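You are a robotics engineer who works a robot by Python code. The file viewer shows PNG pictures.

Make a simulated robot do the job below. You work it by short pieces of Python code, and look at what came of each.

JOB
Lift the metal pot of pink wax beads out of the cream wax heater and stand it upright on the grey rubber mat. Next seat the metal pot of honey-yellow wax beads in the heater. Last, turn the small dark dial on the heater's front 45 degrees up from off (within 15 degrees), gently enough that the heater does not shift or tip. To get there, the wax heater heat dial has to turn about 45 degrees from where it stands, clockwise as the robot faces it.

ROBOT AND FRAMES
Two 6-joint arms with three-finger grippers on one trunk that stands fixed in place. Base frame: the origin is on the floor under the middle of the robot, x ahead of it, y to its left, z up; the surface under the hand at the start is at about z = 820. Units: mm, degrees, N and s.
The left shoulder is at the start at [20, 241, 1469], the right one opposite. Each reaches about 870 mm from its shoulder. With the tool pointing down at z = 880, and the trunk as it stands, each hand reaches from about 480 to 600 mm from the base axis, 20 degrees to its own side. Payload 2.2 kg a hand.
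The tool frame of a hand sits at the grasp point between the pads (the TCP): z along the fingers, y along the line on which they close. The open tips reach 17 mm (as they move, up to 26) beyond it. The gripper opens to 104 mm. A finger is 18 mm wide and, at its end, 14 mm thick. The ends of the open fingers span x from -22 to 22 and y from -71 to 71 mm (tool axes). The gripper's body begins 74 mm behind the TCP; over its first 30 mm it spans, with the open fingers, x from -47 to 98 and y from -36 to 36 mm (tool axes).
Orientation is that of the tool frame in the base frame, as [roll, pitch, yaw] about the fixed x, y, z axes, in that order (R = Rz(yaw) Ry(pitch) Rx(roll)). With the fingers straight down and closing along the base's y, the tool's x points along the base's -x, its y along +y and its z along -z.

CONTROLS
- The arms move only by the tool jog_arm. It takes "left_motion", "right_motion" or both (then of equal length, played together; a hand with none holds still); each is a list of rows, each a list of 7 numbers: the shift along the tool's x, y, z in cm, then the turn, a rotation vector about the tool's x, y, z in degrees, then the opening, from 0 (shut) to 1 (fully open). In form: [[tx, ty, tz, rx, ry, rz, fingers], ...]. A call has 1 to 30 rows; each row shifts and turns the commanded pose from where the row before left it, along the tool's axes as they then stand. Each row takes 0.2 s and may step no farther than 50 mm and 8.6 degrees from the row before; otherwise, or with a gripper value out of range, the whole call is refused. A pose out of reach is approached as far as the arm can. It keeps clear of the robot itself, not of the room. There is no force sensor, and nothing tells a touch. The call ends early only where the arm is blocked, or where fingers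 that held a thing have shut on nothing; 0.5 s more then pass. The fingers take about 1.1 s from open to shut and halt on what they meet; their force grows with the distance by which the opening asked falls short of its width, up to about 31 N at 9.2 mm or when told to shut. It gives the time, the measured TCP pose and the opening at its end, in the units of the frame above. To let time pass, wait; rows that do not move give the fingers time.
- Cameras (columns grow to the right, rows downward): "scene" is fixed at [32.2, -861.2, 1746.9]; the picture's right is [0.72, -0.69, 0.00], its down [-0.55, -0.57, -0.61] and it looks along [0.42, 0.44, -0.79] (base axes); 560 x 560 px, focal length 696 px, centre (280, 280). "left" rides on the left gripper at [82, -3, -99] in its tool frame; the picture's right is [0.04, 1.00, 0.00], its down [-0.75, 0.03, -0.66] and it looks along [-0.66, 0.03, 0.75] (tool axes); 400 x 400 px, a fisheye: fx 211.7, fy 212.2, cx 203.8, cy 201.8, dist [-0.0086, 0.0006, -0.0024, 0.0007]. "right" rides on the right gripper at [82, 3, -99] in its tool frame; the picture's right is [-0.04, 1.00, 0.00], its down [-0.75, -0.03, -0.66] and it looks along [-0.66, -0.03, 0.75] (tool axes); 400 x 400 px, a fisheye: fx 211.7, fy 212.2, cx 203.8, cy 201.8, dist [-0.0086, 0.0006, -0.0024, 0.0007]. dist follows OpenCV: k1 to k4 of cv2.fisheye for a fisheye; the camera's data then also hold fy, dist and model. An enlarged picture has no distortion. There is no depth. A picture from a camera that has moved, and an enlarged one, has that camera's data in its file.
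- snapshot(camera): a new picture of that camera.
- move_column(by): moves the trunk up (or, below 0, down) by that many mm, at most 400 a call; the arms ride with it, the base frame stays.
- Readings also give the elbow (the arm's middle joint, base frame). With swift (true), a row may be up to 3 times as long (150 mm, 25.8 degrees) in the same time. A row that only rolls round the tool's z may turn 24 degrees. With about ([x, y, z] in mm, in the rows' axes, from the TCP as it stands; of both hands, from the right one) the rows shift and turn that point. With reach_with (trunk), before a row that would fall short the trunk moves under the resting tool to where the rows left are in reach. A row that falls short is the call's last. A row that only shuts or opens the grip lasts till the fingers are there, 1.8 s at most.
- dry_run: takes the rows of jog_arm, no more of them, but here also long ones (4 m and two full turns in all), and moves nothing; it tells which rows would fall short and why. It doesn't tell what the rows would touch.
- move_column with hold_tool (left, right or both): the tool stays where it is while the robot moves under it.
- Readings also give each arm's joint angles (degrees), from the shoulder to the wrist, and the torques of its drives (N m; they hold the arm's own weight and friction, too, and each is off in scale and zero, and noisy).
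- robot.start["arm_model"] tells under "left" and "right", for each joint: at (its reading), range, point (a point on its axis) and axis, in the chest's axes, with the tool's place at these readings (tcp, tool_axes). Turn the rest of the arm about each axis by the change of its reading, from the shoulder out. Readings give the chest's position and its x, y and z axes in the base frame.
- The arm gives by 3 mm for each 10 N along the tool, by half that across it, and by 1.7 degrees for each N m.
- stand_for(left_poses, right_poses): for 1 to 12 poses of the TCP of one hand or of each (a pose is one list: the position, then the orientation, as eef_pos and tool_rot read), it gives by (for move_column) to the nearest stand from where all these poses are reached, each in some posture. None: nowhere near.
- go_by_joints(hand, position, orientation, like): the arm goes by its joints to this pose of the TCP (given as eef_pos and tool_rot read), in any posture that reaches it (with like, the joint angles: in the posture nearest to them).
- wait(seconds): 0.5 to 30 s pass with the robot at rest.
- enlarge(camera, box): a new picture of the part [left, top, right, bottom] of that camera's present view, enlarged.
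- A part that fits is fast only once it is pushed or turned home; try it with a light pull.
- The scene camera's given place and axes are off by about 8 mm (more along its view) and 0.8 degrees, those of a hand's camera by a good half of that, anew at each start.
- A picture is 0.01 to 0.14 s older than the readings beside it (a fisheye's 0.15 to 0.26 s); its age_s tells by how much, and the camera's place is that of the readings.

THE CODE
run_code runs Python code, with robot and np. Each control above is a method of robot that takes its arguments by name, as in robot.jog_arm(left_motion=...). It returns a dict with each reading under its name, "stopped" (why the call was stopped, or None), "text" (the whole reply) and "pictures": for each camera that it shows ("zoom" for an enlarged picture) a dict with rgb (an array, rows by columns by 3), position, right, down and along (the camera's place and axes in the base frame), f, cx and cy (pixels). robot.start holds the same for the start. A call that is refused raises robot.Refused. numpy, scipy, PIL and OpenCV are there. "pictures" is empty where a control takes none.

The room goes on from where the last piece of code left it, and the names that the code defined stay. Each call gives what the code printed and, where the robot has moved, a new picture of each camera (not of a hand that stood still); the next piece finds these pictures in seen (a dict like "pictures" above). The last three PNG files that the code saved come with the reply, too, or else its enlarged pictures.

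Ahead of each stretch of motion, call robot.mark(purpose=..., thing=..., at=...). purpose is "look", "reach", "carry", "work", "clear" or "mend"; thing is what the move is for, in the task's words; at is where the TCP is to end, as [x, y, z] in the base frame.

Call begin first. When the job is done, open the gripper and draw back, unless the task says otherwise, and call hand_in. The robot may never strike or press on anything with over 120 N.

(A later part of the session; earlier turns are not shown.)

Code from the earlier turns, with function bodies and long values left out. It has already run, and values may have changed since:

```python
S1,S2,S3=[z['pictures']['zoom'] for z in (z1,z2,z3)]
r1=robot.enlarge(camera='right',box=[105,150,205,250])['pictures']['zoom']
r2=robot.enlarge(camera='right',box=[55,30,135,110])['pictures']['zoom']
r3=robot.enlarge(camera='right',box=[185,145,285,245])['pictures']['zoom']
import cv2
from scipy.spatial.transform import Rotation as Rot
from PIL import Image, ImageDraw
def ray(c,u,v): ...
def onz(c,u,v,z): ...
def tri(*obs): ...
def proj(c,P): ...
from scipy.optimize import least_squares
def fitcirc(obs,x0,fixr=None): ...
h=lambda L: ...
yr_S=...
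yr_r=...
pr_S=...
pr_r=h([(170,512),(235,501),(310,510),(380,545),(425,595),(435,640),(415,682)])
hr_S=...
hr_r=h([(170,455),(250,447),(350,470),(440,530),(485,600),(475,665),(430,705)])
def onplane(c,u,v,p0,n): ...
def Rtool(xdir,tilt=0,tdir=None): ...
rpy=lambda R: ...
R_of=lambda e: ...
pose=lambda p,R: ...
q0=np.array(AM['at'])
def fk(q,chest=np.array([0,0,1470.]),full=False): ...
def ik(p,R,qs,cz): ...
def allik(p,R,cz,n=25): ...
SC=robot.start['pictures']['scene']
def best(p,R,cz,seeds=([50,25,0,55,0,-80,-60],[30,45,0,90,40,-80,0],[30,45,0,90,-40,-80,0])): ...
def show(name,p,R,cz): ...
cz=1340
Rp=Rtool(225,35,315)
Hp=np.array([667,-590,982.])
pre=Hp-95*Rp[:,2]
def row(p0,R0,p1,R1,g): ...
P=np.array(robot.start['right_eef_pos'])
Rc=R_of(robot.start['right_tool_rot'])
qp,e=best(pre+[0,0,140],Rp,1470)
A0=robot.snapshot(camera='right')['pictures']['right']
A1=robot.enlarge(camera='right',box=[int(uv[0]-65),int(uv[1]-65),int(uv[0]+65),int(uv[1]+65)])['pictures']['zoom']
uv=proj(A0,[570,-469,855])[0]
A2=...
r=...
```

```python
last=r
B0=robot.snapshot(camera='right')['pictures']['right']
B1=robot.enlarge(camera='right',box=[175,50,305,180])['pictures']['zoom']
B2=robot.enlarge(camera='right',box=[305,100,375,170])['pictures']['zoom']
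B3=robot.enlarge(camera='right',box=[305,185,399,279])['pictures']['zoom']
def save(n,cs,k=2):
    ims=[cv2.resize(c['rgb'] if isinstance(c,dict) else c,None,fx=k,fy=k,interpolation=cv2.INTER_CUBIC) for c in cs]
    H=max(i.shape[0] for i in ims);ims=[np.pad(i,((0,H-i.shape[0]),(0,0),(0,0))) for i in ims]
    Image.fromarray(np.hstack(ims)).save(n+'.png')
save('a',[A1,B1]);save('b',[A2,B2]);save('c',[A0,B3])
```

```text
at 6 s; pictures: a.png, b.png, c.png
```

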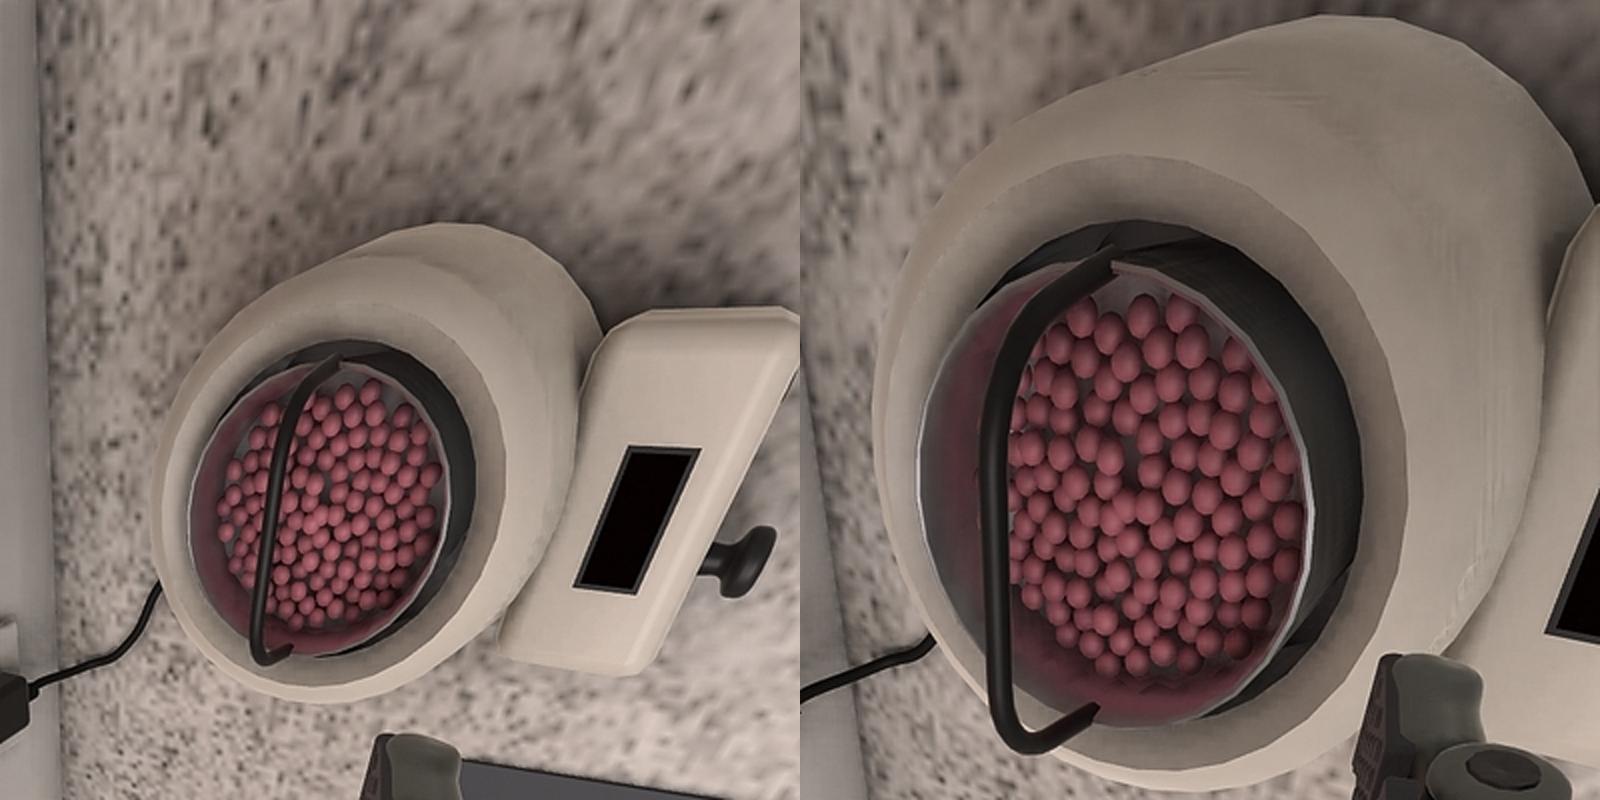

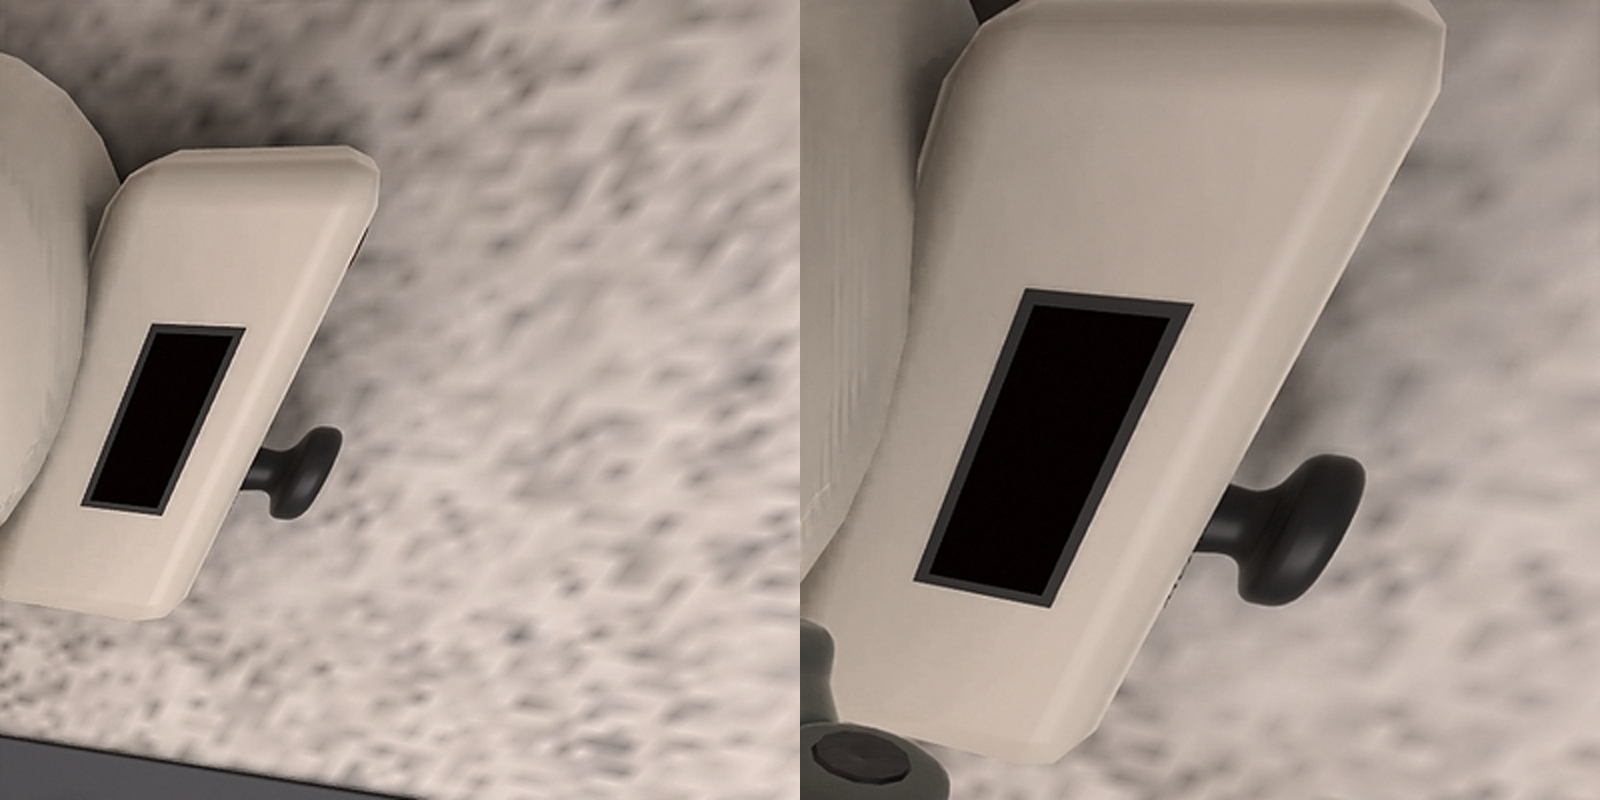

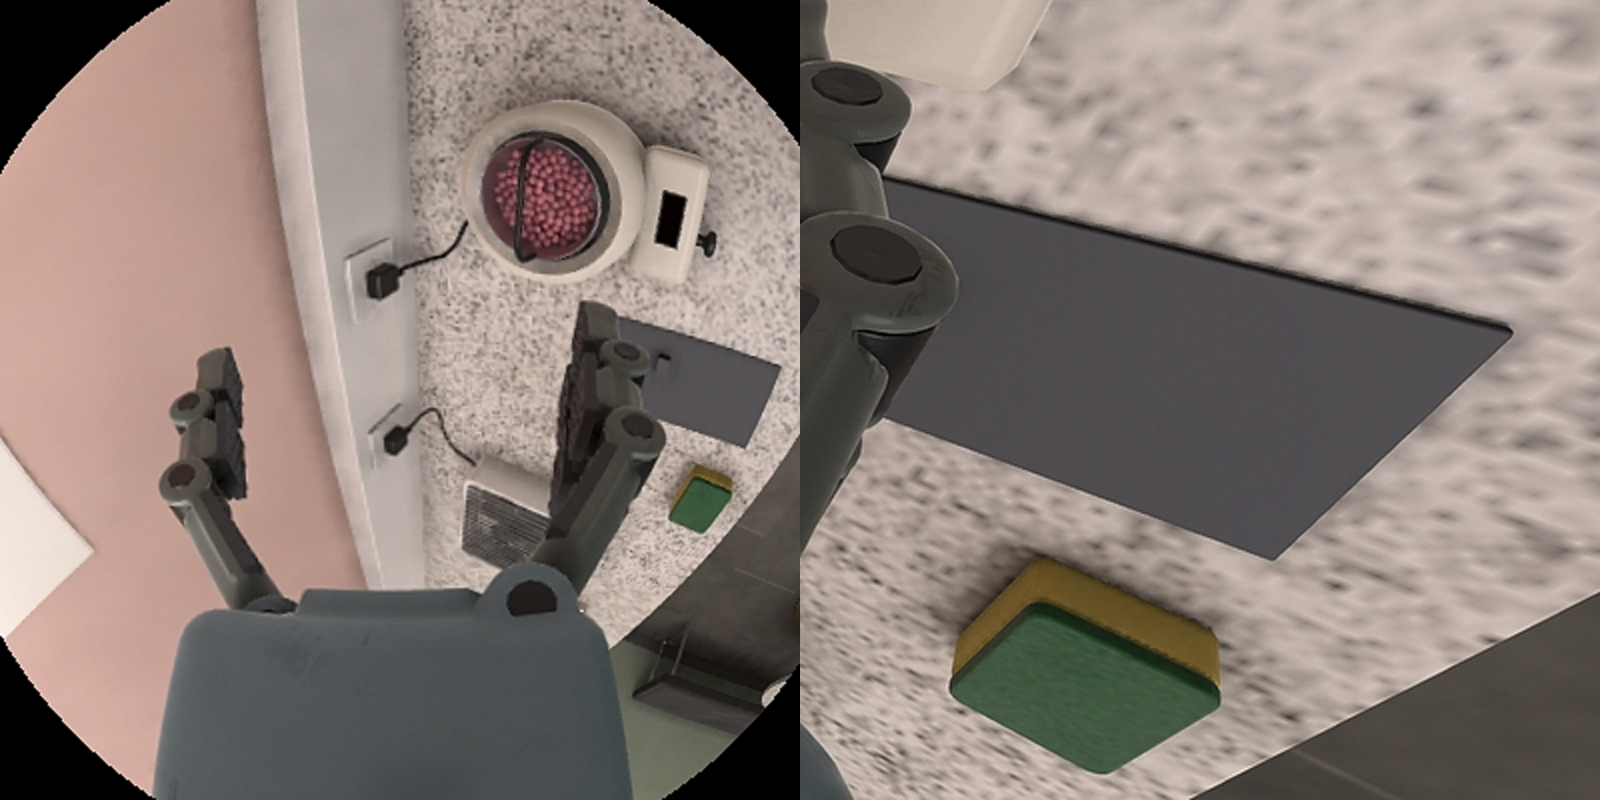

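```python
R0c=robot.start['pictures']['right']
L=lambda u,v:(u/2,v/2)
Rr=lambda u,v:((u-800)/2,v/2)
# observations: name -> list of (view id, cam dict, u, v)
OB={
'd1':[('S',S1,221/2,433/2),('0',r1,567/2,355/2),('A',A2,*L(163,516)),('B',B2,*Rr(1051,607))],
'd2':[('S',S1,304/2,434/2),('0',r1,528/2,393/2),('A',A2,*L(80,506)),('B',B2,*Rr(914,580))],
'd3':[('S',S1,232/2,585/2),('0',r1,442/2,273/2),('A',A2,*L(246,328)),('B',B2,*Rr(1194,304))],
'd4':[('S',S1,318/2,586/2),('0',r1,403/2,314/2),('A',A2,*L(151,324)),('B',B2,*Rr(1025,289))],
'dial':[('S',S1,87/2,534/2),('0',r1,622/2,220/2),('A',A2,*L(308,473)),('B',B2,*Rr(1304,531))],
'mA':[('S',S3,51,387),('0',r3,237,69),('A',A0,*L(780,367)),('B',B3,*Rr(1513,332))],
'mB':[('S',S3,40,204),('0',r3,357,162),('A',A0,*L(745,447)),('B',B3,*Rr(1273,560))],
'mC':[('S',S3,505,370),('0',r3,37,262)],
'ph1':[('S',S1,349,127),('0',r1,204,334),('A',A1,*L(291,650)),('B',B1,*Rr(1096,709))],
'ph2':[('S',S1,378,292),('A',A1,*L(337,361)),('B',B1,*Rr(1113,260))],
'yh1':[('S',S2,97,314),('0',r2,232,152)],
'yh2':[('S',S2,460,194),('0',r2,241,333)],
'l1':[('S',S1,80,345),('0',r1,222,84)],
'l2':[('S',S1,76,369),('0',r1,227.5,65.5)],
}
def ortho(c,x0,y0,n,z,s=1.5):
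    X,Y=np.meshgrid(x0+s*(np.arange(n)-(n-1)/2),y0+s*(np.arange(n)-(n-1)/2))
    uv=proj(c,np.stack([X.ravel(),Y.ravel(),np.full(X.size,z)],1)).reshape(n,n,2).astype(np.float32)-0.5
    return cv2.remap(cv2.cvtColor(c['rgb'],cv2.COLOR_RGB2GRAY),uv[...,0],uv[...,1],cv2.INTER_LINEAR).astype(np.float32)
def bp(a): return cv2.GaussianBlur(a,(0,0),1.2)-cv2.GaussianBlur(a,(0,0),6)
def match(views,z=813,thr=.7,corr=None):
    out={}
    for x in range(200,1000,50):
        for y in range(-900,-50,50):
            if not 820<x-y<1500: continue
            cs=corr('S',SC) if corr else SC
            uv=proj(cs,[x,y,z])[0]
            if not(20<uv[0]<540 and 20<uv[1]<540): continue
            T0=ortho(cs,x,y,33,z)
            if T0.mean()<150 or cv2.GaussianBlur(T0,(0,0),3).min()<125: continue
            T=bp(T0)
            if T.std()<3: continue
            o=[('S',SC,*uv)]
            for vid,c in views:
                cc=corr(vid,c) if corr else c
                I=bp(ortho(cc,x,y,65,z));M=cv2.matchTemplate(I,T,cv2.TM_CCOEFF_NORMED)
                _,mx,_,(i,j)=cv2.minMaxLoc(M)
                if mx>thr and 0<i<32 and 0<j<32:
                    di=.5*(M[j,i-1]-M[j,i+1])/(M[j,i-1]-2*mx+M[j,i+1]);dj=.5*(M[j-1,i]-M[j+1,i])/(M[j-1,i]-2*mx+M[j+1,i])
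                    o.append((vid,c,*proj(cc,[x+1.5*(i+di-16),y+1.5*(j+dj-16),z])[0]))
            if len(o)>1: out['t%d_%d'%(x,y)]=o
    return out
TX=match([('0',R0c),('A',A0),('B',B0)])
print(len(TX),{v:sum(o[0]==v for t in TX.values() for o in t) for v in '0AB'})
def adj(c,e):
    M=np.stack([c['right'],c['down'],c['along']],1);d=dict(c)
    d['position']=np.array(c['position'])+M@e[:3];M=M@Rot.from_rotvec(np.radians(e[3:])).as_matrix()
    d['right'],d['down'],d['along']=M.T;return d
def bundle(OBS):
    vids=sorted({o[0] for t in OBS.values() for o in t}-{'S'})
    names=list(OBS);pi=[];vi=[];O=[];Ms=[];Dc=[]
    for k,n in enumerate(names):
        for vid,c,u,v in OBS[n]:
            o,d=ray(c,u,v);M=np.stack([c['right'],c['down'],c['along']],1)
            pi.append(k);vi.append(0 if vid=='S' else 1+vids.index(vid));O.append(o);Ms.append(M);Dc.append(np.linalg.solve(M,d))
    pi,vi,O,Ms,Dc=map(np.array,(pi,vi,O,Ms,Dc));ist=np.array([n[0]=='t' for n in names])
    P0=np.array([tri(*[o[1:] for o in OBS[n]])[0] for n in names]);dist=np.linalg.norm(P0[pi]-O,axis=1)
    w=1/(dist*np.where(vi==0,0.0007,0.002))
    def solve(x):
        E=np.vstack([x[:6],x[6:12]+x[13:].reshape(-1,6)])
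        Rm=Rot.from_rotvec(np.radians(E[:,3:])).as_matrix()
        o=O+np.einsum('nij,nj->ni',Ms,E[vi,:3]);d=np.einsum('nij,njk,nk->ni',Ms,Rm[vi],Dc);d/=np.linalg.norm(d,axis=1)[:,None]
        Q=(np.eye(3)-d[:,:,None]*d[:,None,:]);A=np.zeros((len(names),3,3));b=np.zeros((len(names),3))
        np.add.at(A,pi,Q*(w**2)[:,None,None]);np.add.at(b,pi,np.einsum('nij,nj->ni',Q,o)*(w**2)[:,None])
        A[ist,2,2]+=100;b[ist,2]+=100*x[12]
        Pp=np.linalg.solve(A,b[...,None])[...,0]
        return Pp,np.einsum('nij,nj->ni',Q,Pp[pi]-o)*w[:,None],E
    def f(x):
        Pp,rr,E=solve(x);nr=np.linalg.norm(rr,axis=1,keepdims=True);rr=rr/(1+(nr/2)**2)**.25
        return np.r_[rr.ravel(),x[:6]/[5,5,8,.5,.5,.5],x[6:12]/[3,3,4,.3,.3,.3],(x[12]-820)/10,(x[13:].reshape(-1,6)/[.6,.6,.6,.1,.1,.1]).ravel()]
    x=np.zeros(13+6*len(vids));x[12]=815
    s=least_squares(f,x);Pp,rr,E=solve(s.x);sd=np.sqrt(np.diag(np.linalg.inv(s.jac.T@s.jac)))
    with np.printoptions(precision=2):
        print('scene',s.x[:6],'hand',s.x[6:12],'+-',sd[6:12],'z',round(s.x[12],1),'+-',round(sd[12],1),'rms',np.sqrt((rr**2).sum(1).mean()).round(2))
    global CAL
    CAL={'S':E[0],'H':s.x[6:12],**{v:E[1+i] for i,v in enumerate(vids)}}
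    return dict(zip(names,Pp))
C=lambda vid,c:adj(c,CAL.get(vid,CAL['H']))
PP=bundle({**OB,**TX})
for n in OB: print(n,PP[n])
```

```text
51 {'0': 47, 'A': 17, 'B': 17}
scene [-4.59 -2.71  6.06 -0.01  0.04 -0.31] hand [ 1.35  0.76 -1.24 -0.1   0.04 -0.09] +- [1.73 1.58 3.3  0.12 0.12 0.18] z 820.4 +- 3.8 rms 0.27
d1 [ 593.7 -485.1  895.7]
d2 [ 609.4 -500.4  895.6]
d3 [ 559.3 -519.8  895.8]
d4 [ 574.9 -535.2  895.8]
dial [ 565.9 -467.4  859.5]
mA [ 551.1 -300.   822.3]
mB [ 630.4 -206.6  823.1]
mC [ 721.  -445.1  822.9]
ph1 [ 697.2 -549.2  939.3]
ph2 [ 624.5 -623.4  939.3]
yh1 [ 235.5 -591.9  897. ]
yh2 [ 331.1 -635.1  896.6]
l1 [ 536.7 -519.1  870.6]
l2 [ 536.7 -519.3  848.4]
at 6 s; pictures: none, as the robot has not moved
```

```python
cS1,cS2,cS3=[C('S',c) for c in (S1,S2,S3)];cr1,cr2=C('0',r1),C('0',r2);cA1=C('A',A1);cB1=C('B',B1)
pr_B=[Rr(*p) for p in [(918,500),(930,400),(975,315),(1040,268),(1190,283),(1260,350),(1305,450),(1311,540),(1285,635),(1230,697),(1150,725),(1060,708),(960,635),(928,570)]]
pr_A=[L(*p) for p in [(188,520),(205,450),(250,392),(300,366),(385,373),(430,415),(451,490),(437,565),(395,625),(335,654),(230,625),(198,575)]]
print('pink rim',fitcirc([(cS1,pr_S),(cr1,pr_r),(cB1,pr_B),(cA1,pr_A)],[660,-590,940,52]))
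hr_B=[Rr(*p) for p in [(1130,155),(1240,178),(1330,250),(1390,360),(1408,480),(1390,590),(1330,690),(1240,750),(1140,760),(1000,195),(935,275)]]
hr_A=[L(*p) for p in [(365,303),(450,335),(500,420),(503,510),(465,600),(400,665),(310,687),(225,655),(280,320)]]
print('heater top ring',fitcirc([(cS1,hr_S),(cr1,hr_r),(cB1,hr_B),(cA1,hr_A)],[660,-590,935,70]))
w_B=[Rr(*p) for p in [(985,290),(1050,238),(1135,219),(1215,238),(1290,295),(1345,385),(1363,480),(1350,580),(1300,665),(1230,712)]]
w_A=[L(*p) for p in [(230,405),(290,353),(355,339),(420,362),(465,420),(476,490),(455,570),(400,635),(330,657)]]
w_S=h([(485,400),(500,345),(495,470),(560,555),(660,608),(760,623),(860,605),(930,545),(951,470)])
w_r=h([(170,470),(250,457),(340,478),(420,530),(456,590),(440,648)])
print('well',fitcirc([(cS1,w_S),(cr1,w_r),(cB1,w_B),(cA1,w_A)],[660,-590,930,58]))
print('yellow rim',fitcirc([(cS2,yr_S),(cr2,yr_r)],[283,-616,900,52]))
print('yellow bottom',fitcirc([(cS2,[(115,410),(150,468),(210,512),(285,529),(350,515),(410,468),(440,410)]),(cr2,h([(600,355),(650,405),(685,480),(692,540),(675,600),(640,630)]))],[283,-616,815,50]))
a,b=PP['ph2'],PP['ph1'];t=b-a;t[2]=0;t/=np.linalg.norm(t);n=np.array([-t[1],t[0],0]);m=(a+b)/2
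print(m,np.degrees(np.arctan2(t[1],t[0])))
for c,pts in [(cB1,[Rr(*p) for p in [(1050,305),(1015,350),(995,420),(992,500),(996,600),(1001,690),(1012,733),(1040,742)]]),(cr1,h([(175,677),(240,710),(300,741),(340,749),(380,733)]))]:
    for u,v in pts:
        p=onplane(c,u,v,m,n);print(round((p-m)@t,1),round(p[2],1),end=' | ')
    print()
print('lug',[onz(cS3,u,v,823) for u,v in [(319,326),(349,325)]],[onz(cS3,u,v,836) for u,v in [(316,278),(345,277)]])
```

```text
pink rim (array([ 660.6, -586.1,  945.6,   52.6]), np.float64(2.6575522736153445))
heater top ring (array([ 660.1, -585.8,  939.3,   68.4]), np.float64(2.955346580647671))
well (array([ 660.3, -586.1,  932.2,   58. ]), np.float64(1.6961589356721376))
yellow rim (array([ 283.5, -613.7,  905.1,   52.3]), np.float64(1.2441484501916094))
yellow bottom (array([ 282.7, -613.3,  819. ,   49.1]), np.float64(1.5842130653030821))
[ 660.9 -586.3  939.3] 45.59971830069883
-47.5 964.0 | -42.1 976.4 | -31.7 983.7 | -17.6 985.7 | 3.1 985.6 | 24.7 984.9 | 38.1 981.0 | 47.2 968.3 | 
-23.4 984.4 | -1.0 985.3 | 20.6 986.3 | 34.3 982.6 | 46.5 970.0 | 
lug [array([ 675. , -362.9,  823. ]), array([ 686.4, -372.7,  823. ])] [array([ 688.1, -347.2,  836. ]), array([ 699.2, -356.7,  836. ])]
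at 6 s; pictures: none, as the robot has not moved
```

```python
from scipy.spatial.transform import Slerp
from scipy.ndimage import gaussian_filter1d
def cur(): return np.array(last['right_eef_pos']),R_of(last['right_tool_rot'])
def plan(wps,g0,g1,step=25,dang=6,smooth=12,gspan=(0,.6),start=None):
    p0,R0=start or cur()
    ps=[p0]+[np.array(w[0],float) for w in wps];Rs=Rot.from_matrix([R0]+[w[1] for w in wps])
    seg=[max(np.linalg.norm(ps[i+1]-ps[i]),np.degrees((Rs[i].inv()*Rs[i+1]).magnitude())*step/dang,.01) for i in range(len(wps))]
    S=np.r_[0,np.cumsum(seg)];N=max(int(S[-1]),10)+1;s=np.linspace(0,S[-1],N)
    Pp=np.stack([np.interp(s,S,[p[k] for p in ps]) for k in range(3)],1)
    V=(Rs[0].inv()*Slerp(S,Rs)(np.clip(s,0,S[-1]))).as_rotvec()
    X=np.hstack([Pp,V])
    if len(wps)>1:
        Xe=np.vstack([2*X[0]-X[:0:-1],X,2*X[-1]-X[-2::-1]]);X=gaussian_filter1d(Xe,smooth,axis=0)[N-1:2*N-1]
    n=int(np.ceil(S[-1]/step))+2
    wv=np.ones(n);wv[0]=wv[-1]=.35
    if n>3: wv[1]=wv[-2]=.72
    u=np.cumsum(wv)/wv.sum();rows=[];pp,RR=p0,R0;poses=[]
    for ui in u:
        x=np.array([np.interp(ui*S[-1],s,X[:,k]) for k in range(6)]);R1=R0@Rot.from_rotvec(x[3:]).as_matrix()
        g=g0+(g1-g0)*float(np.clip((ui-gspan[0])/(gspan[1]-gspan[0]),0,1))
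        rows.append(row(pp,RR,x[:3],R1,g));pp,RR=x[:3],R1;poses.append((pp,RR))
    return rows,poses
def rep(r): print('stopped',r['stopped'],'t',r['time_s'],'pos',r['right_eef_pos'],'rot',r['right_tool_rot'],'open',r['right_opening'],'\n q',r['right_joint angles'],'tau',r['right_joint torques'],'chest',r['chest position'])
def run(rows,**k):
    global last
    last=robot.jog_arm(right_motion=rows,**k);rep(last);return last
Hp=np.array([660.6,-586.1,985.5]);Rp=Rtool(225.5,35,315.5)
Gp=Hp-9*Rp[:,2]
rows,_=plan([(Gp,Rp)],1,.35,step=18,gspan=(0,.5))
d=robot.dry_run(right_motion=rows);print(d['text'],Gp)
if 'short' not in d['text']:
    robot.mark(purpose='reach',thing='handle of the metal pot of pink wax beads',at=[float(v) for v in Gp])
    run(rows)
```

```text
every row is in reach [ 656.9 -582.5  992.9]
stopped None t 8.1 pos [655.9, -579.7, 992.7] rot [-144.9, 0.1, -134.4] open 36.3 
 q [47.3, 26.5, 0.0, 51.2, 1.5, -69.2, -60.5] tau [20.52, 7.82, -0.46, 9.08, -0.39, 0.71, -0.07] chest [4.4, -0.4, 1328.7]
at 8 s; pictures: scene, right
```

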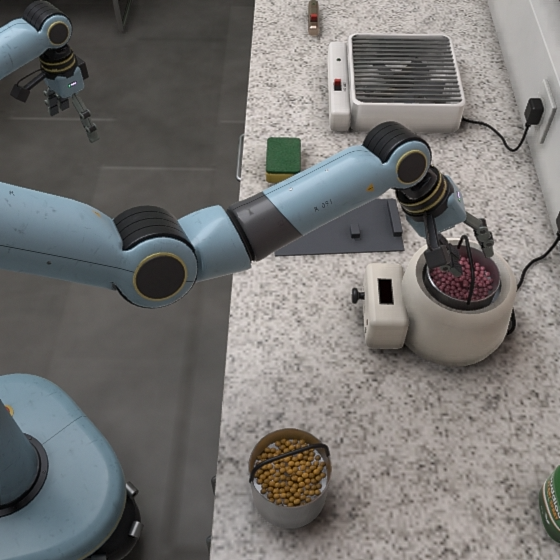

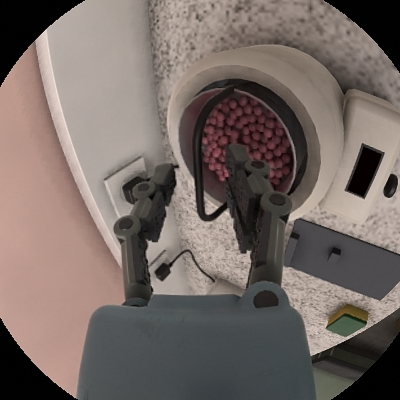

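```python
def zoom(cam,box): return robot.enlarge(camera=cam,box=[int(v) for v in box])['pictures']['zoom']
def draw(c,groups,k=2):
    im=cv2.resize(c['rgb'],None,fx=k,fy=k,interpolation=cv2.INTER_CUBIC)
    for pts,col in groups:
        for u,v in proj(c,np.array(pts)): cv2.circle(im,(int(u*k),int(v*k)),2,col,-1)
    return im
circ=lambda x,y,z,r,n=48:[[x+r*np.cos(a),y+r*np.sin(a),z] for a in np.linspace(0,2*np.pi,n,endpoint=False)]
D0=robot.snapshot(camera='right')['pictures']['right']
D1=zoom('right',[130,70,310,250]);D2=zoom('scene',[410,190,520,300]);D3=zoom('right',[335,140,399,204])
p,R=cur()
gs=[([p+R[:,2]*k for k in (0,10,20)],(0,255,0)),([Hp+Rp[:,0]*k for k in range(-25,26,5)],(255,255,0)),(circ(660.6,-586.1,945.6,52.6),(0,255,255))]
save('a',[draw(C('H',D1),gs),draw(C('S',D2),gs,800/560)],1)
print(R.T@(Hp-p))
```

```text
[ 1.3 -2.3 10.4]
at 8 s; pictures: a.png
```

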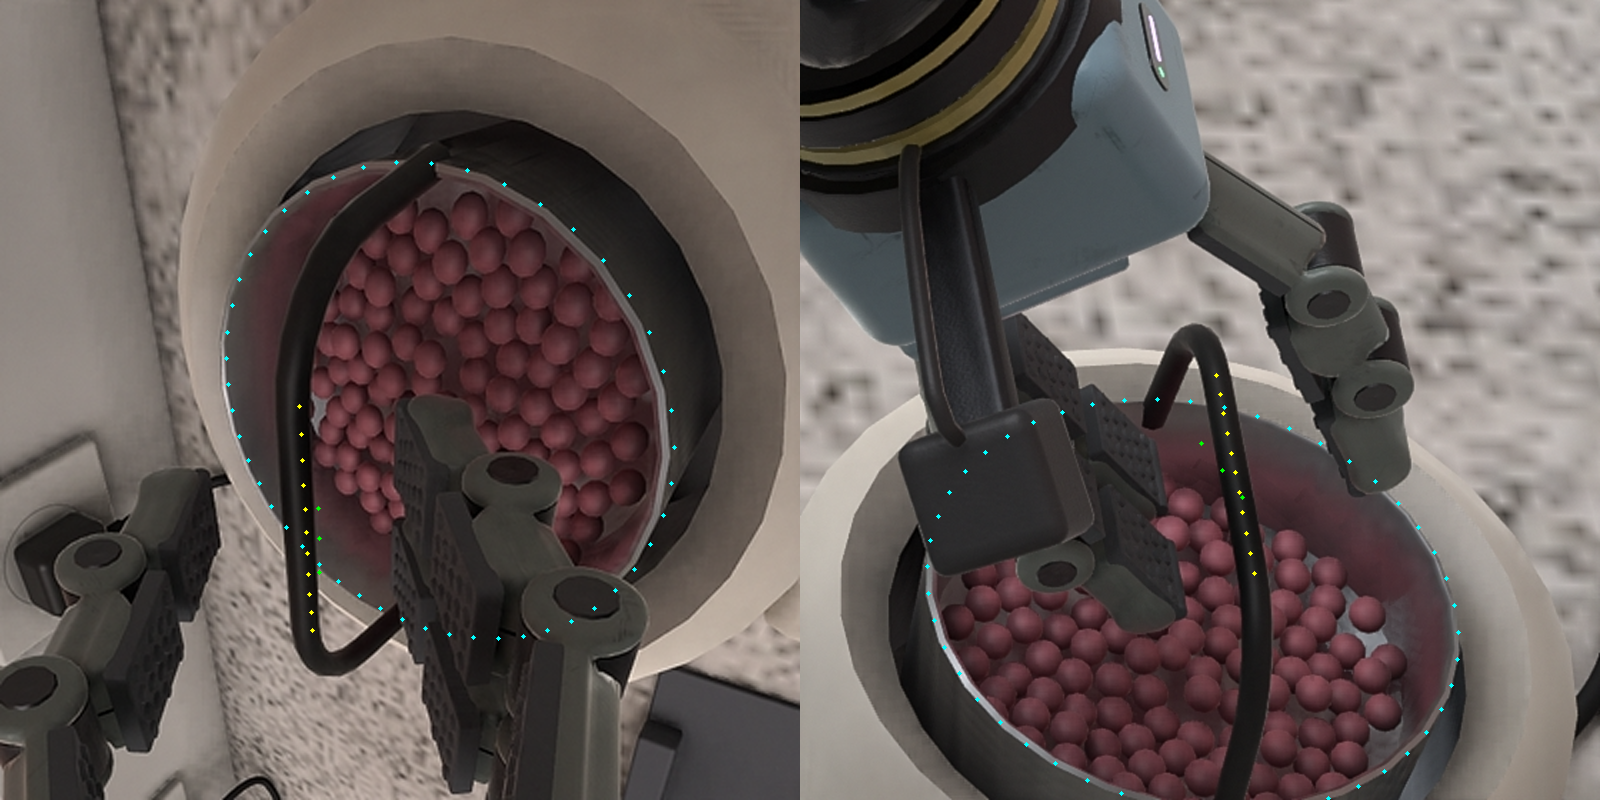

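```python
run([[0.08,-0.22,0.05,0,0,0,.2],[0,0,0,0,0,0,0],[0,0,0,0,0,0,0]])
E1=zoom('right',[130,70,310,250]);E2=zoom('scene',[410,190,520,300])
p,R=cur();print(R.T@(Hp-p))
save('a',[draw(C('H',E1),gs[1:]),draw(C('S',E2),gs[1:],800/560)],1)
```

```text
stopped None t 9.7 pos [656.8, -582.9, 994.1] rot [-145.0, -0.1, -134.4] open 0.9 
 q [47.7, 26.7, 0.0, 50.4, 1.6, -68.9, -60.8] tau [24.32, 8.65, -0.9, 9.65, -0.74, 1.13, -0.13] chest [5.4, -0.3, 1329.8]
[-0.4  0.9  9.9]
at 10 s; pictures: scene, right, a.png
```

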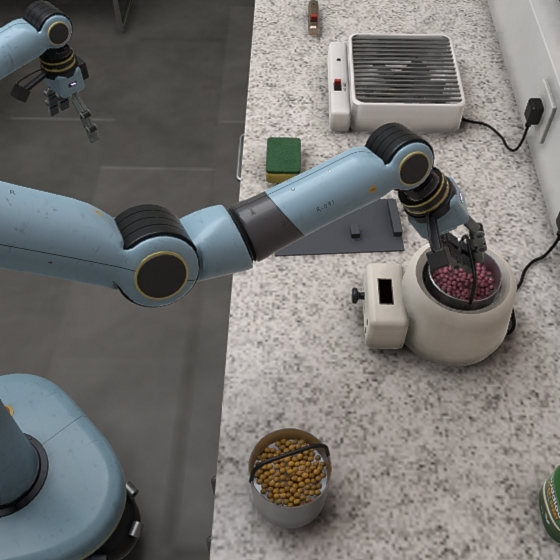

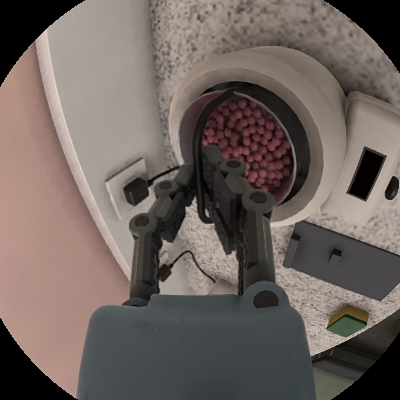

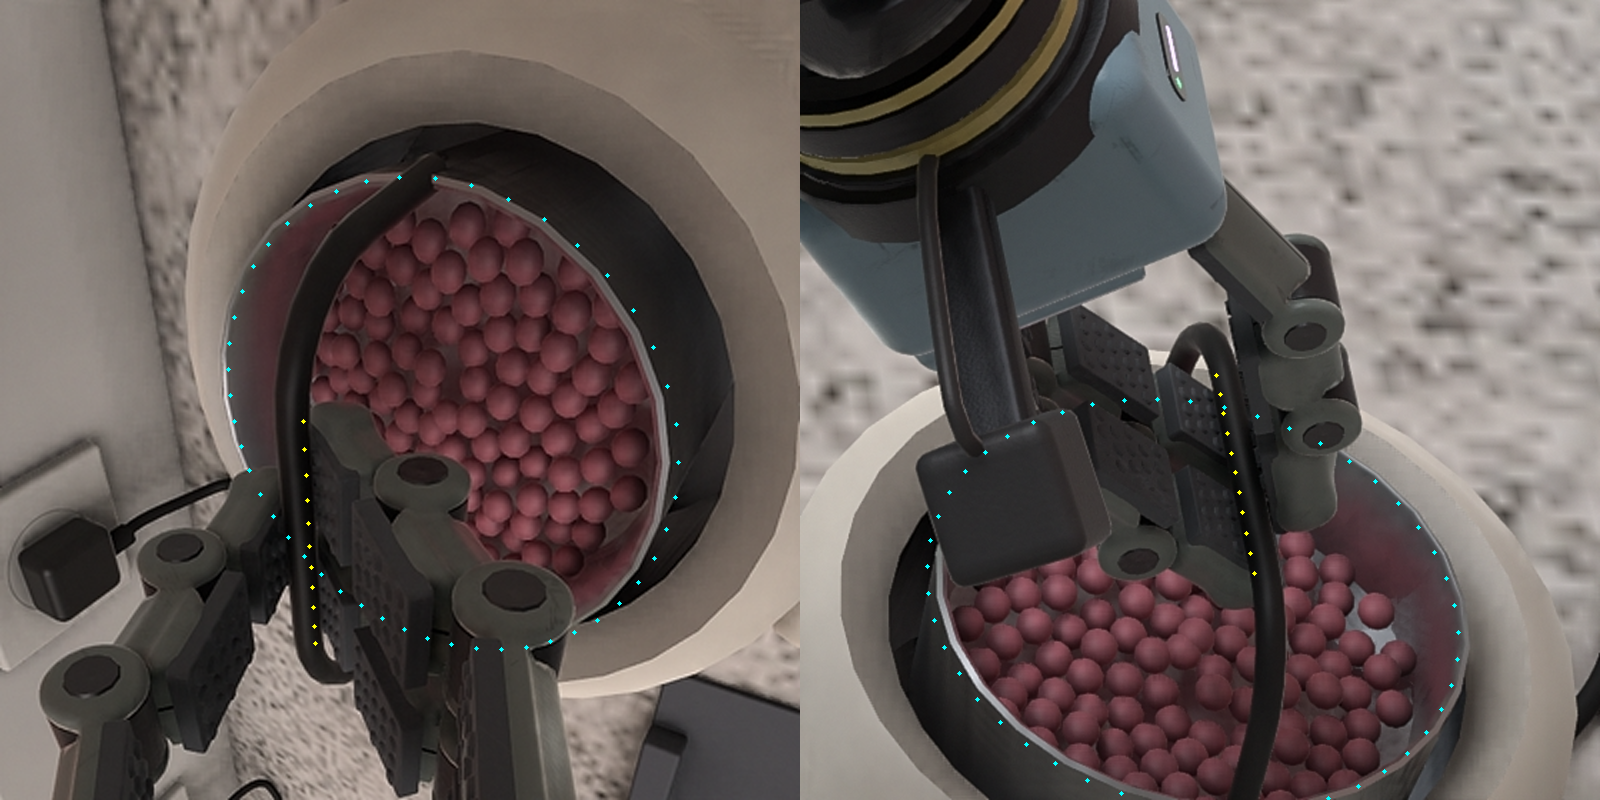

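```python
mA,mB,mC=PP['mA'],PP['mB'],PP['mC'];ul=(mC-mA)/np.linalg.norm(mC-mA)
Mc=(mA+mB)/2+66*ul;print(Mc,np.linalg.norm(mB-mA),(np.array([675,-362.9,823])-mA)@ul)
Rm=Rtool(250,35,340)
Gm=np.array([Mc[0],Mc[1],823+125.5])-9.5*Rm[:,2]
robot.mark(purpose='carry',thing='metal pot of pink wax beads, to the grey rubber mat',at=[float(v) for v in Gm])
p,R=cur()
rows,_=plan([(p+[-1,1,104],R)],0,0,step=15)
run(rows)
F1=zoom('right',[130,70,310,250]);F2=zoom('scene',[410,150,560,300])
p,R=cur();hh=p+9.5*R[:,2]
gs=[([hh+R[:,0]*k for k in range(-25,26,5)],(255,255,0)),(circ(hh[0],hh[1],hh[2]-40,52.6),(0,255,255)),(circ(hh[0],hh[1],hh[2]-125.5,49),(255,0,255))]
save('a',[draw(C('H',F1),gs),draw(C('S',F2),gs,800/560)],1)
```

```text
[ 640.9 -296.2  822.9] 122.59322330097937 135.0997641083245
stopped None t 12.3 pos [655.9, -582.1, 1099.3] rot [-145.0, -0.1, -134.4] open 0.9 
 q [53.2, 28.8, 0.0, 59.5, 2.6, -82.9, -63.7] tau [24.26, 7.87, -0.22, 9.87, -0.68, 1.33, -0.17] chest [5.3, -0.3, 1329.8]
at 12 s; pictures: scene, right, a.png
```

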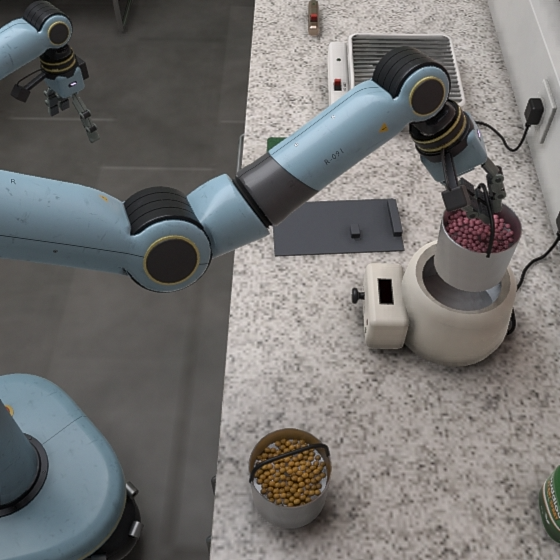

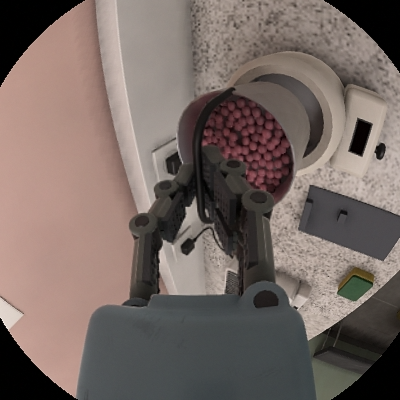

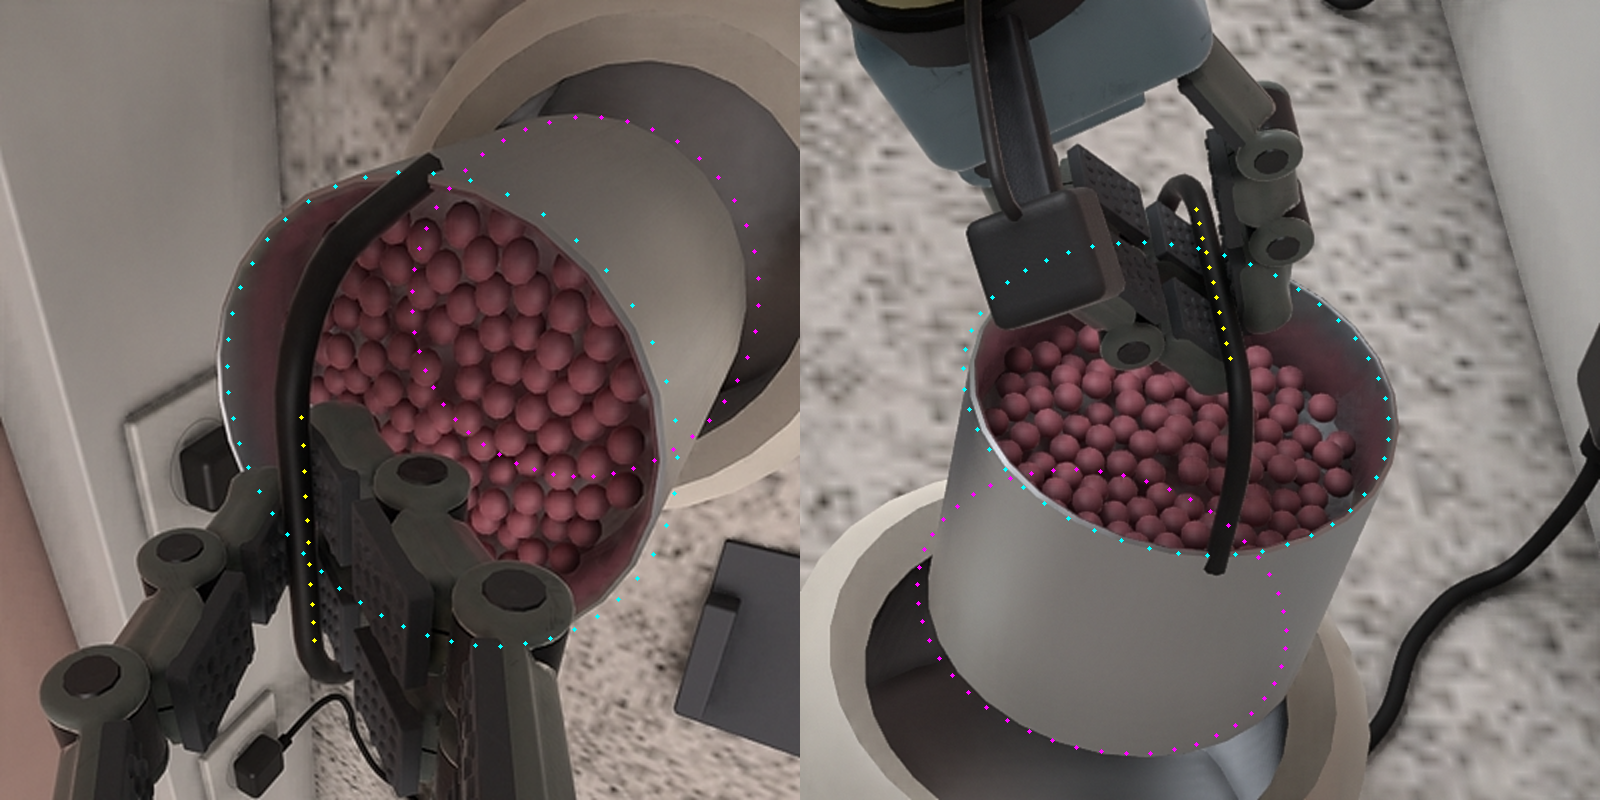

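```python
F0=robot.snapshot(camera='right')['pictures']['right'];F3=zoom('right',[335,110,399,174])
Gm=np.array([Mc[0],Mc[1],823+125.5])-9.5*Rm[:,2]-3.5*np.array([np.cos(np.radians(340)),np.sin(np.radians(340)),0])
p,R=cur()
rows,ps=plan([([648,-440,1099],Rtool(238,35,328)),(Gm+[0,0,70],Rm),(Gm+[0,0,14],Rm)],0,0,step=24,smooth=22)
d=robot.dry_run(right_motion=rows);print(d['text'],len(rows))
for pp,_ in ps: print(pp,end='')
if 'short' not in d['text']: run(rows)
def potcheck(sbox,extra=[]):
    c1=zoom('right',[150,40,350,240]);c2=zoom('scene',sbox)
    p,R=cur();hh=p+9.5*R[:,2];print('handle',hh)
    gs=[([hh+R[:,0]*k for k in range(-25,26,5)],(255,255,0)),(circ(hh[0],hh[1],hh[2]-40,52.6),(0,255,255)),(circ(hh[0],hh[1],hh[2]-125.5,49),(255,0,255))]+extra
    save('a',[draw(C('H',c1),gs),draw(C('S',c2),gs,800/560)],1);return c1,c2
G1,G2=potcheck([250,140,400,290],[(circ(Mc[0],Mc[1],823,49),(0,255,0))])
```

```text
every row is in reach 18
[ 655.5 -574.2 1099.3][ 654.6 -558.1 1099.2][ 653.3 -535.6 1099.2][ 652.1 -513.2 1099.2][ 650.8 -490.7 1099.1][ 649.5 -468.4 1098.6][ 648.1 -446.5 1096.3][ 646.3 -425.4 1090.4][ 644.3 -405.1 1081.6][ 642.2 -385.  1071.8][ 640.1 -364.9 1061.8][ 638.  -344.9 1051.9][ 635.9 -325.2 1041.7][ 634.1 -308.1 1029.9][ 633.  -297.4 1014.1][ 632.6 -293.7  993.9][ 632.5 -293.2  978.1][ 632.5 -293.1  970.3]stopped None t 16.5 pos [633.8, -292.3, 970.2] rot [-144.7, 0.3, -109.9] open 0.9 
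 q [29.5, 1.5, 0.0, 85.3, -9.8, -80.5, -71.5] tau [22.07, 1.47, -0.64, 11.01, -0.45, 1.17, -0.2] chest [5.3, 0.1, 1329.8]
handle [ 639.  -294.1  962.4]
at 16 s; pictures: scene, right, a.png
```

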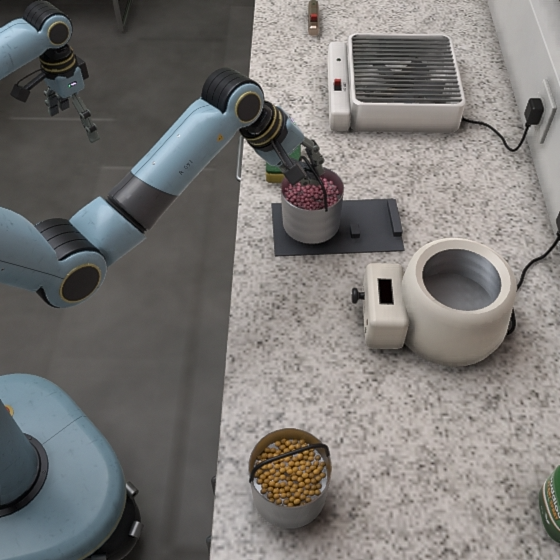

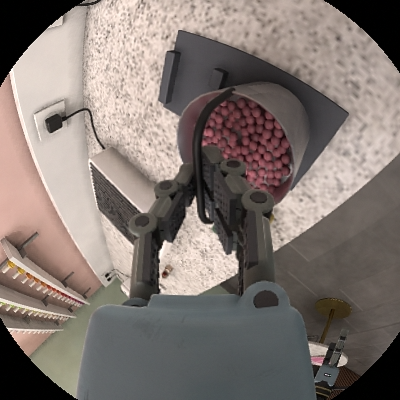

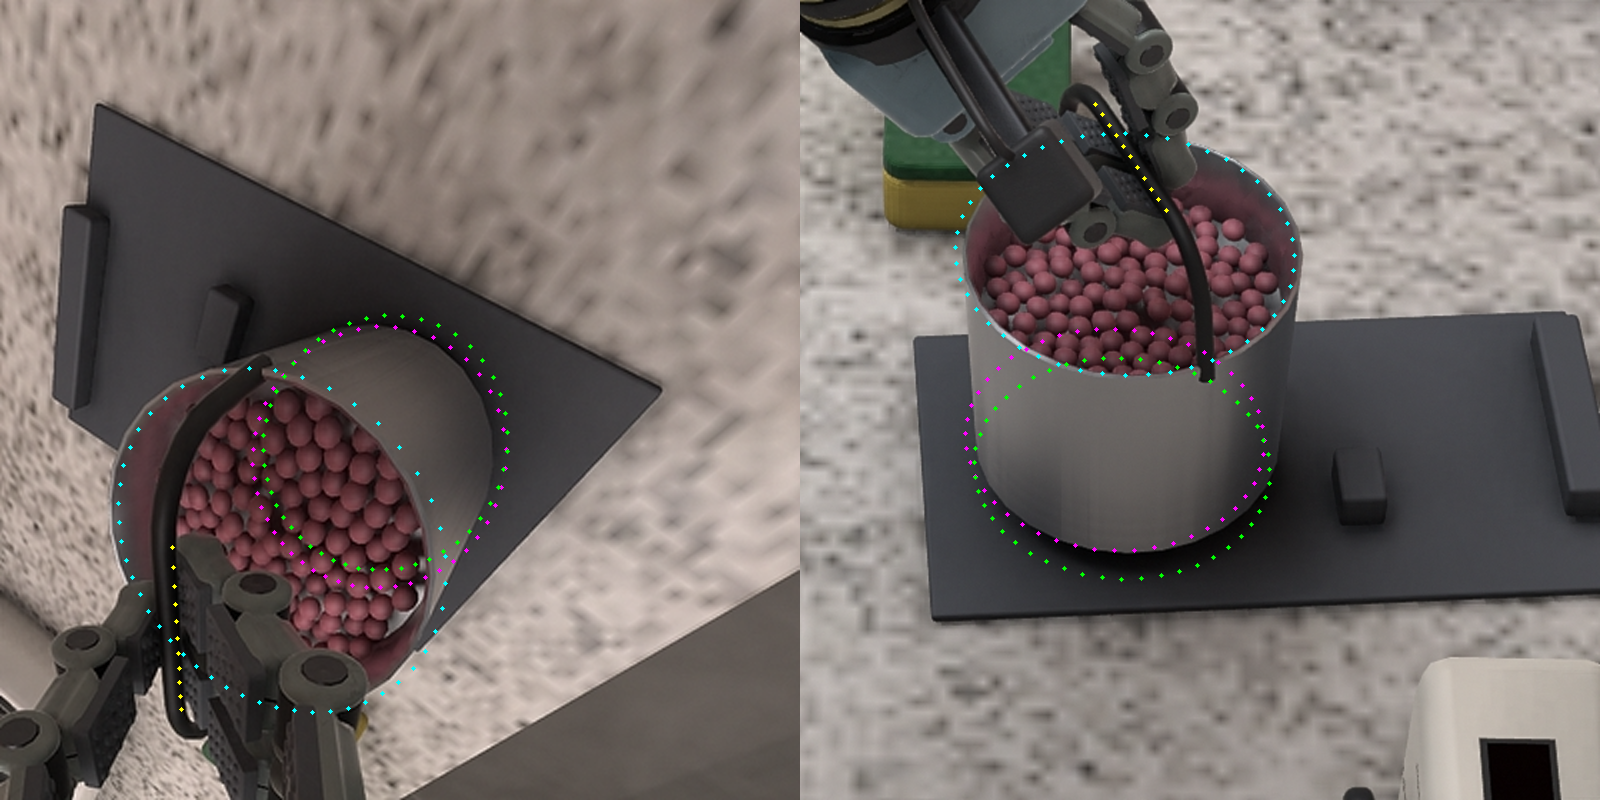

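```python
G0=robot.snapshot(camera='right')['pictures']['right']
OB['mA'].append(('G',G1,331,195));OB['mC'].append(('G',G1,48.5,52))
TX=match([('0',R0c),('A',A0),('B',B0),('D',D0),('F',F0),('G',G0)],z=820,corr=C)
print(len(TX),{v:sum(o[0]==v for t in TX.values() for o in t) for v in '0ABDFG'})
PP=bundle({**OB,**TX})
for n in OB: print(n,PP[n])
W=zoom('scene',[400,220,530,350])
```

```text
54 {'0': 46, 'A': 23, 'B': 19, 'D': 7, 'F': 10, 'G': 19}
scene [-6.04 -3.67  6.8  -0.02  0.07 -0.25] hand [ 2.7   1.37 -1.49 -0.02 -0.01 -0.05] +- [1.31 1.32 2.64 0.1  0.1  0.12] z 820.8 +- 3.1 rms 0.29
d1 [ 593.1 -484.   896.3]
d2 [ 608.8 -499.3  896.2]
d3 [ 558.8 -518.6  896.4]
d4 [ 574.4 -534.   896.4]
dial [ 565.4 -466.3  860.1]
mA [ 550.6 -299.4  823.4]
mB [ 630.4 -205.6  823.4]
mC [ 720.7 -444.1  823.4]
ph1 [ 696.5 -548.1  939.7]
ph2 [ 623.8 -622.1  939.6]
yh1 [ 235.3 -590.3  897.7]
yh2 [ 330.8 -633.6  897.1]
l1 [ 536.3 -517.9  871.1]
l2 [ 536.4 -518.1  848.8]
at 16 s; pictures: 061_zoom.png
```

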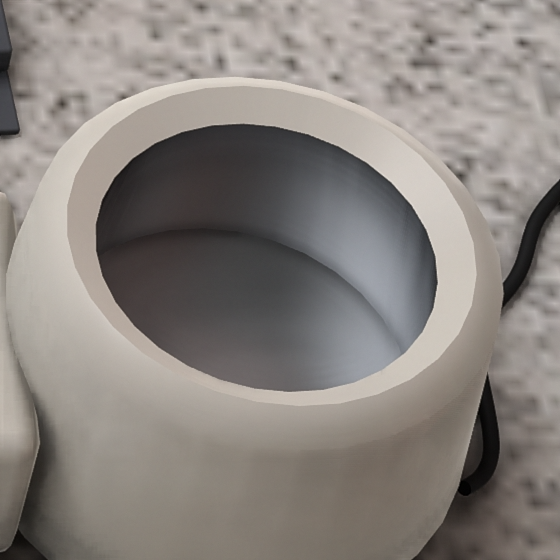

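```python
p,R=cur()
rows,_=plan([(p+[-1,0,-15.5],R)],0,0,step=5)
run(rows)
H1,H2=potcheck([250,140,400,290],[(circ(Mc[0],Mc[1],823,49),(0,255,0))])
```

```text
stopped None t 17.7 pos [632.1, -293.0, 956.4] rot [-144.5, 0.3, -110.0] open 0.3 
 q [28.5, 1.5, 0.0, 84.4, -9.8, -78.3, -71.1] tau [17.14, 0.41, -0.58, 7.9, -0.44, 0.38, -0.14] chest [4.7, 1.5, 1330.1]
handle [ 637.3 -294.8  948.7]
at 18 s; pictures: scene, right, a.png
```

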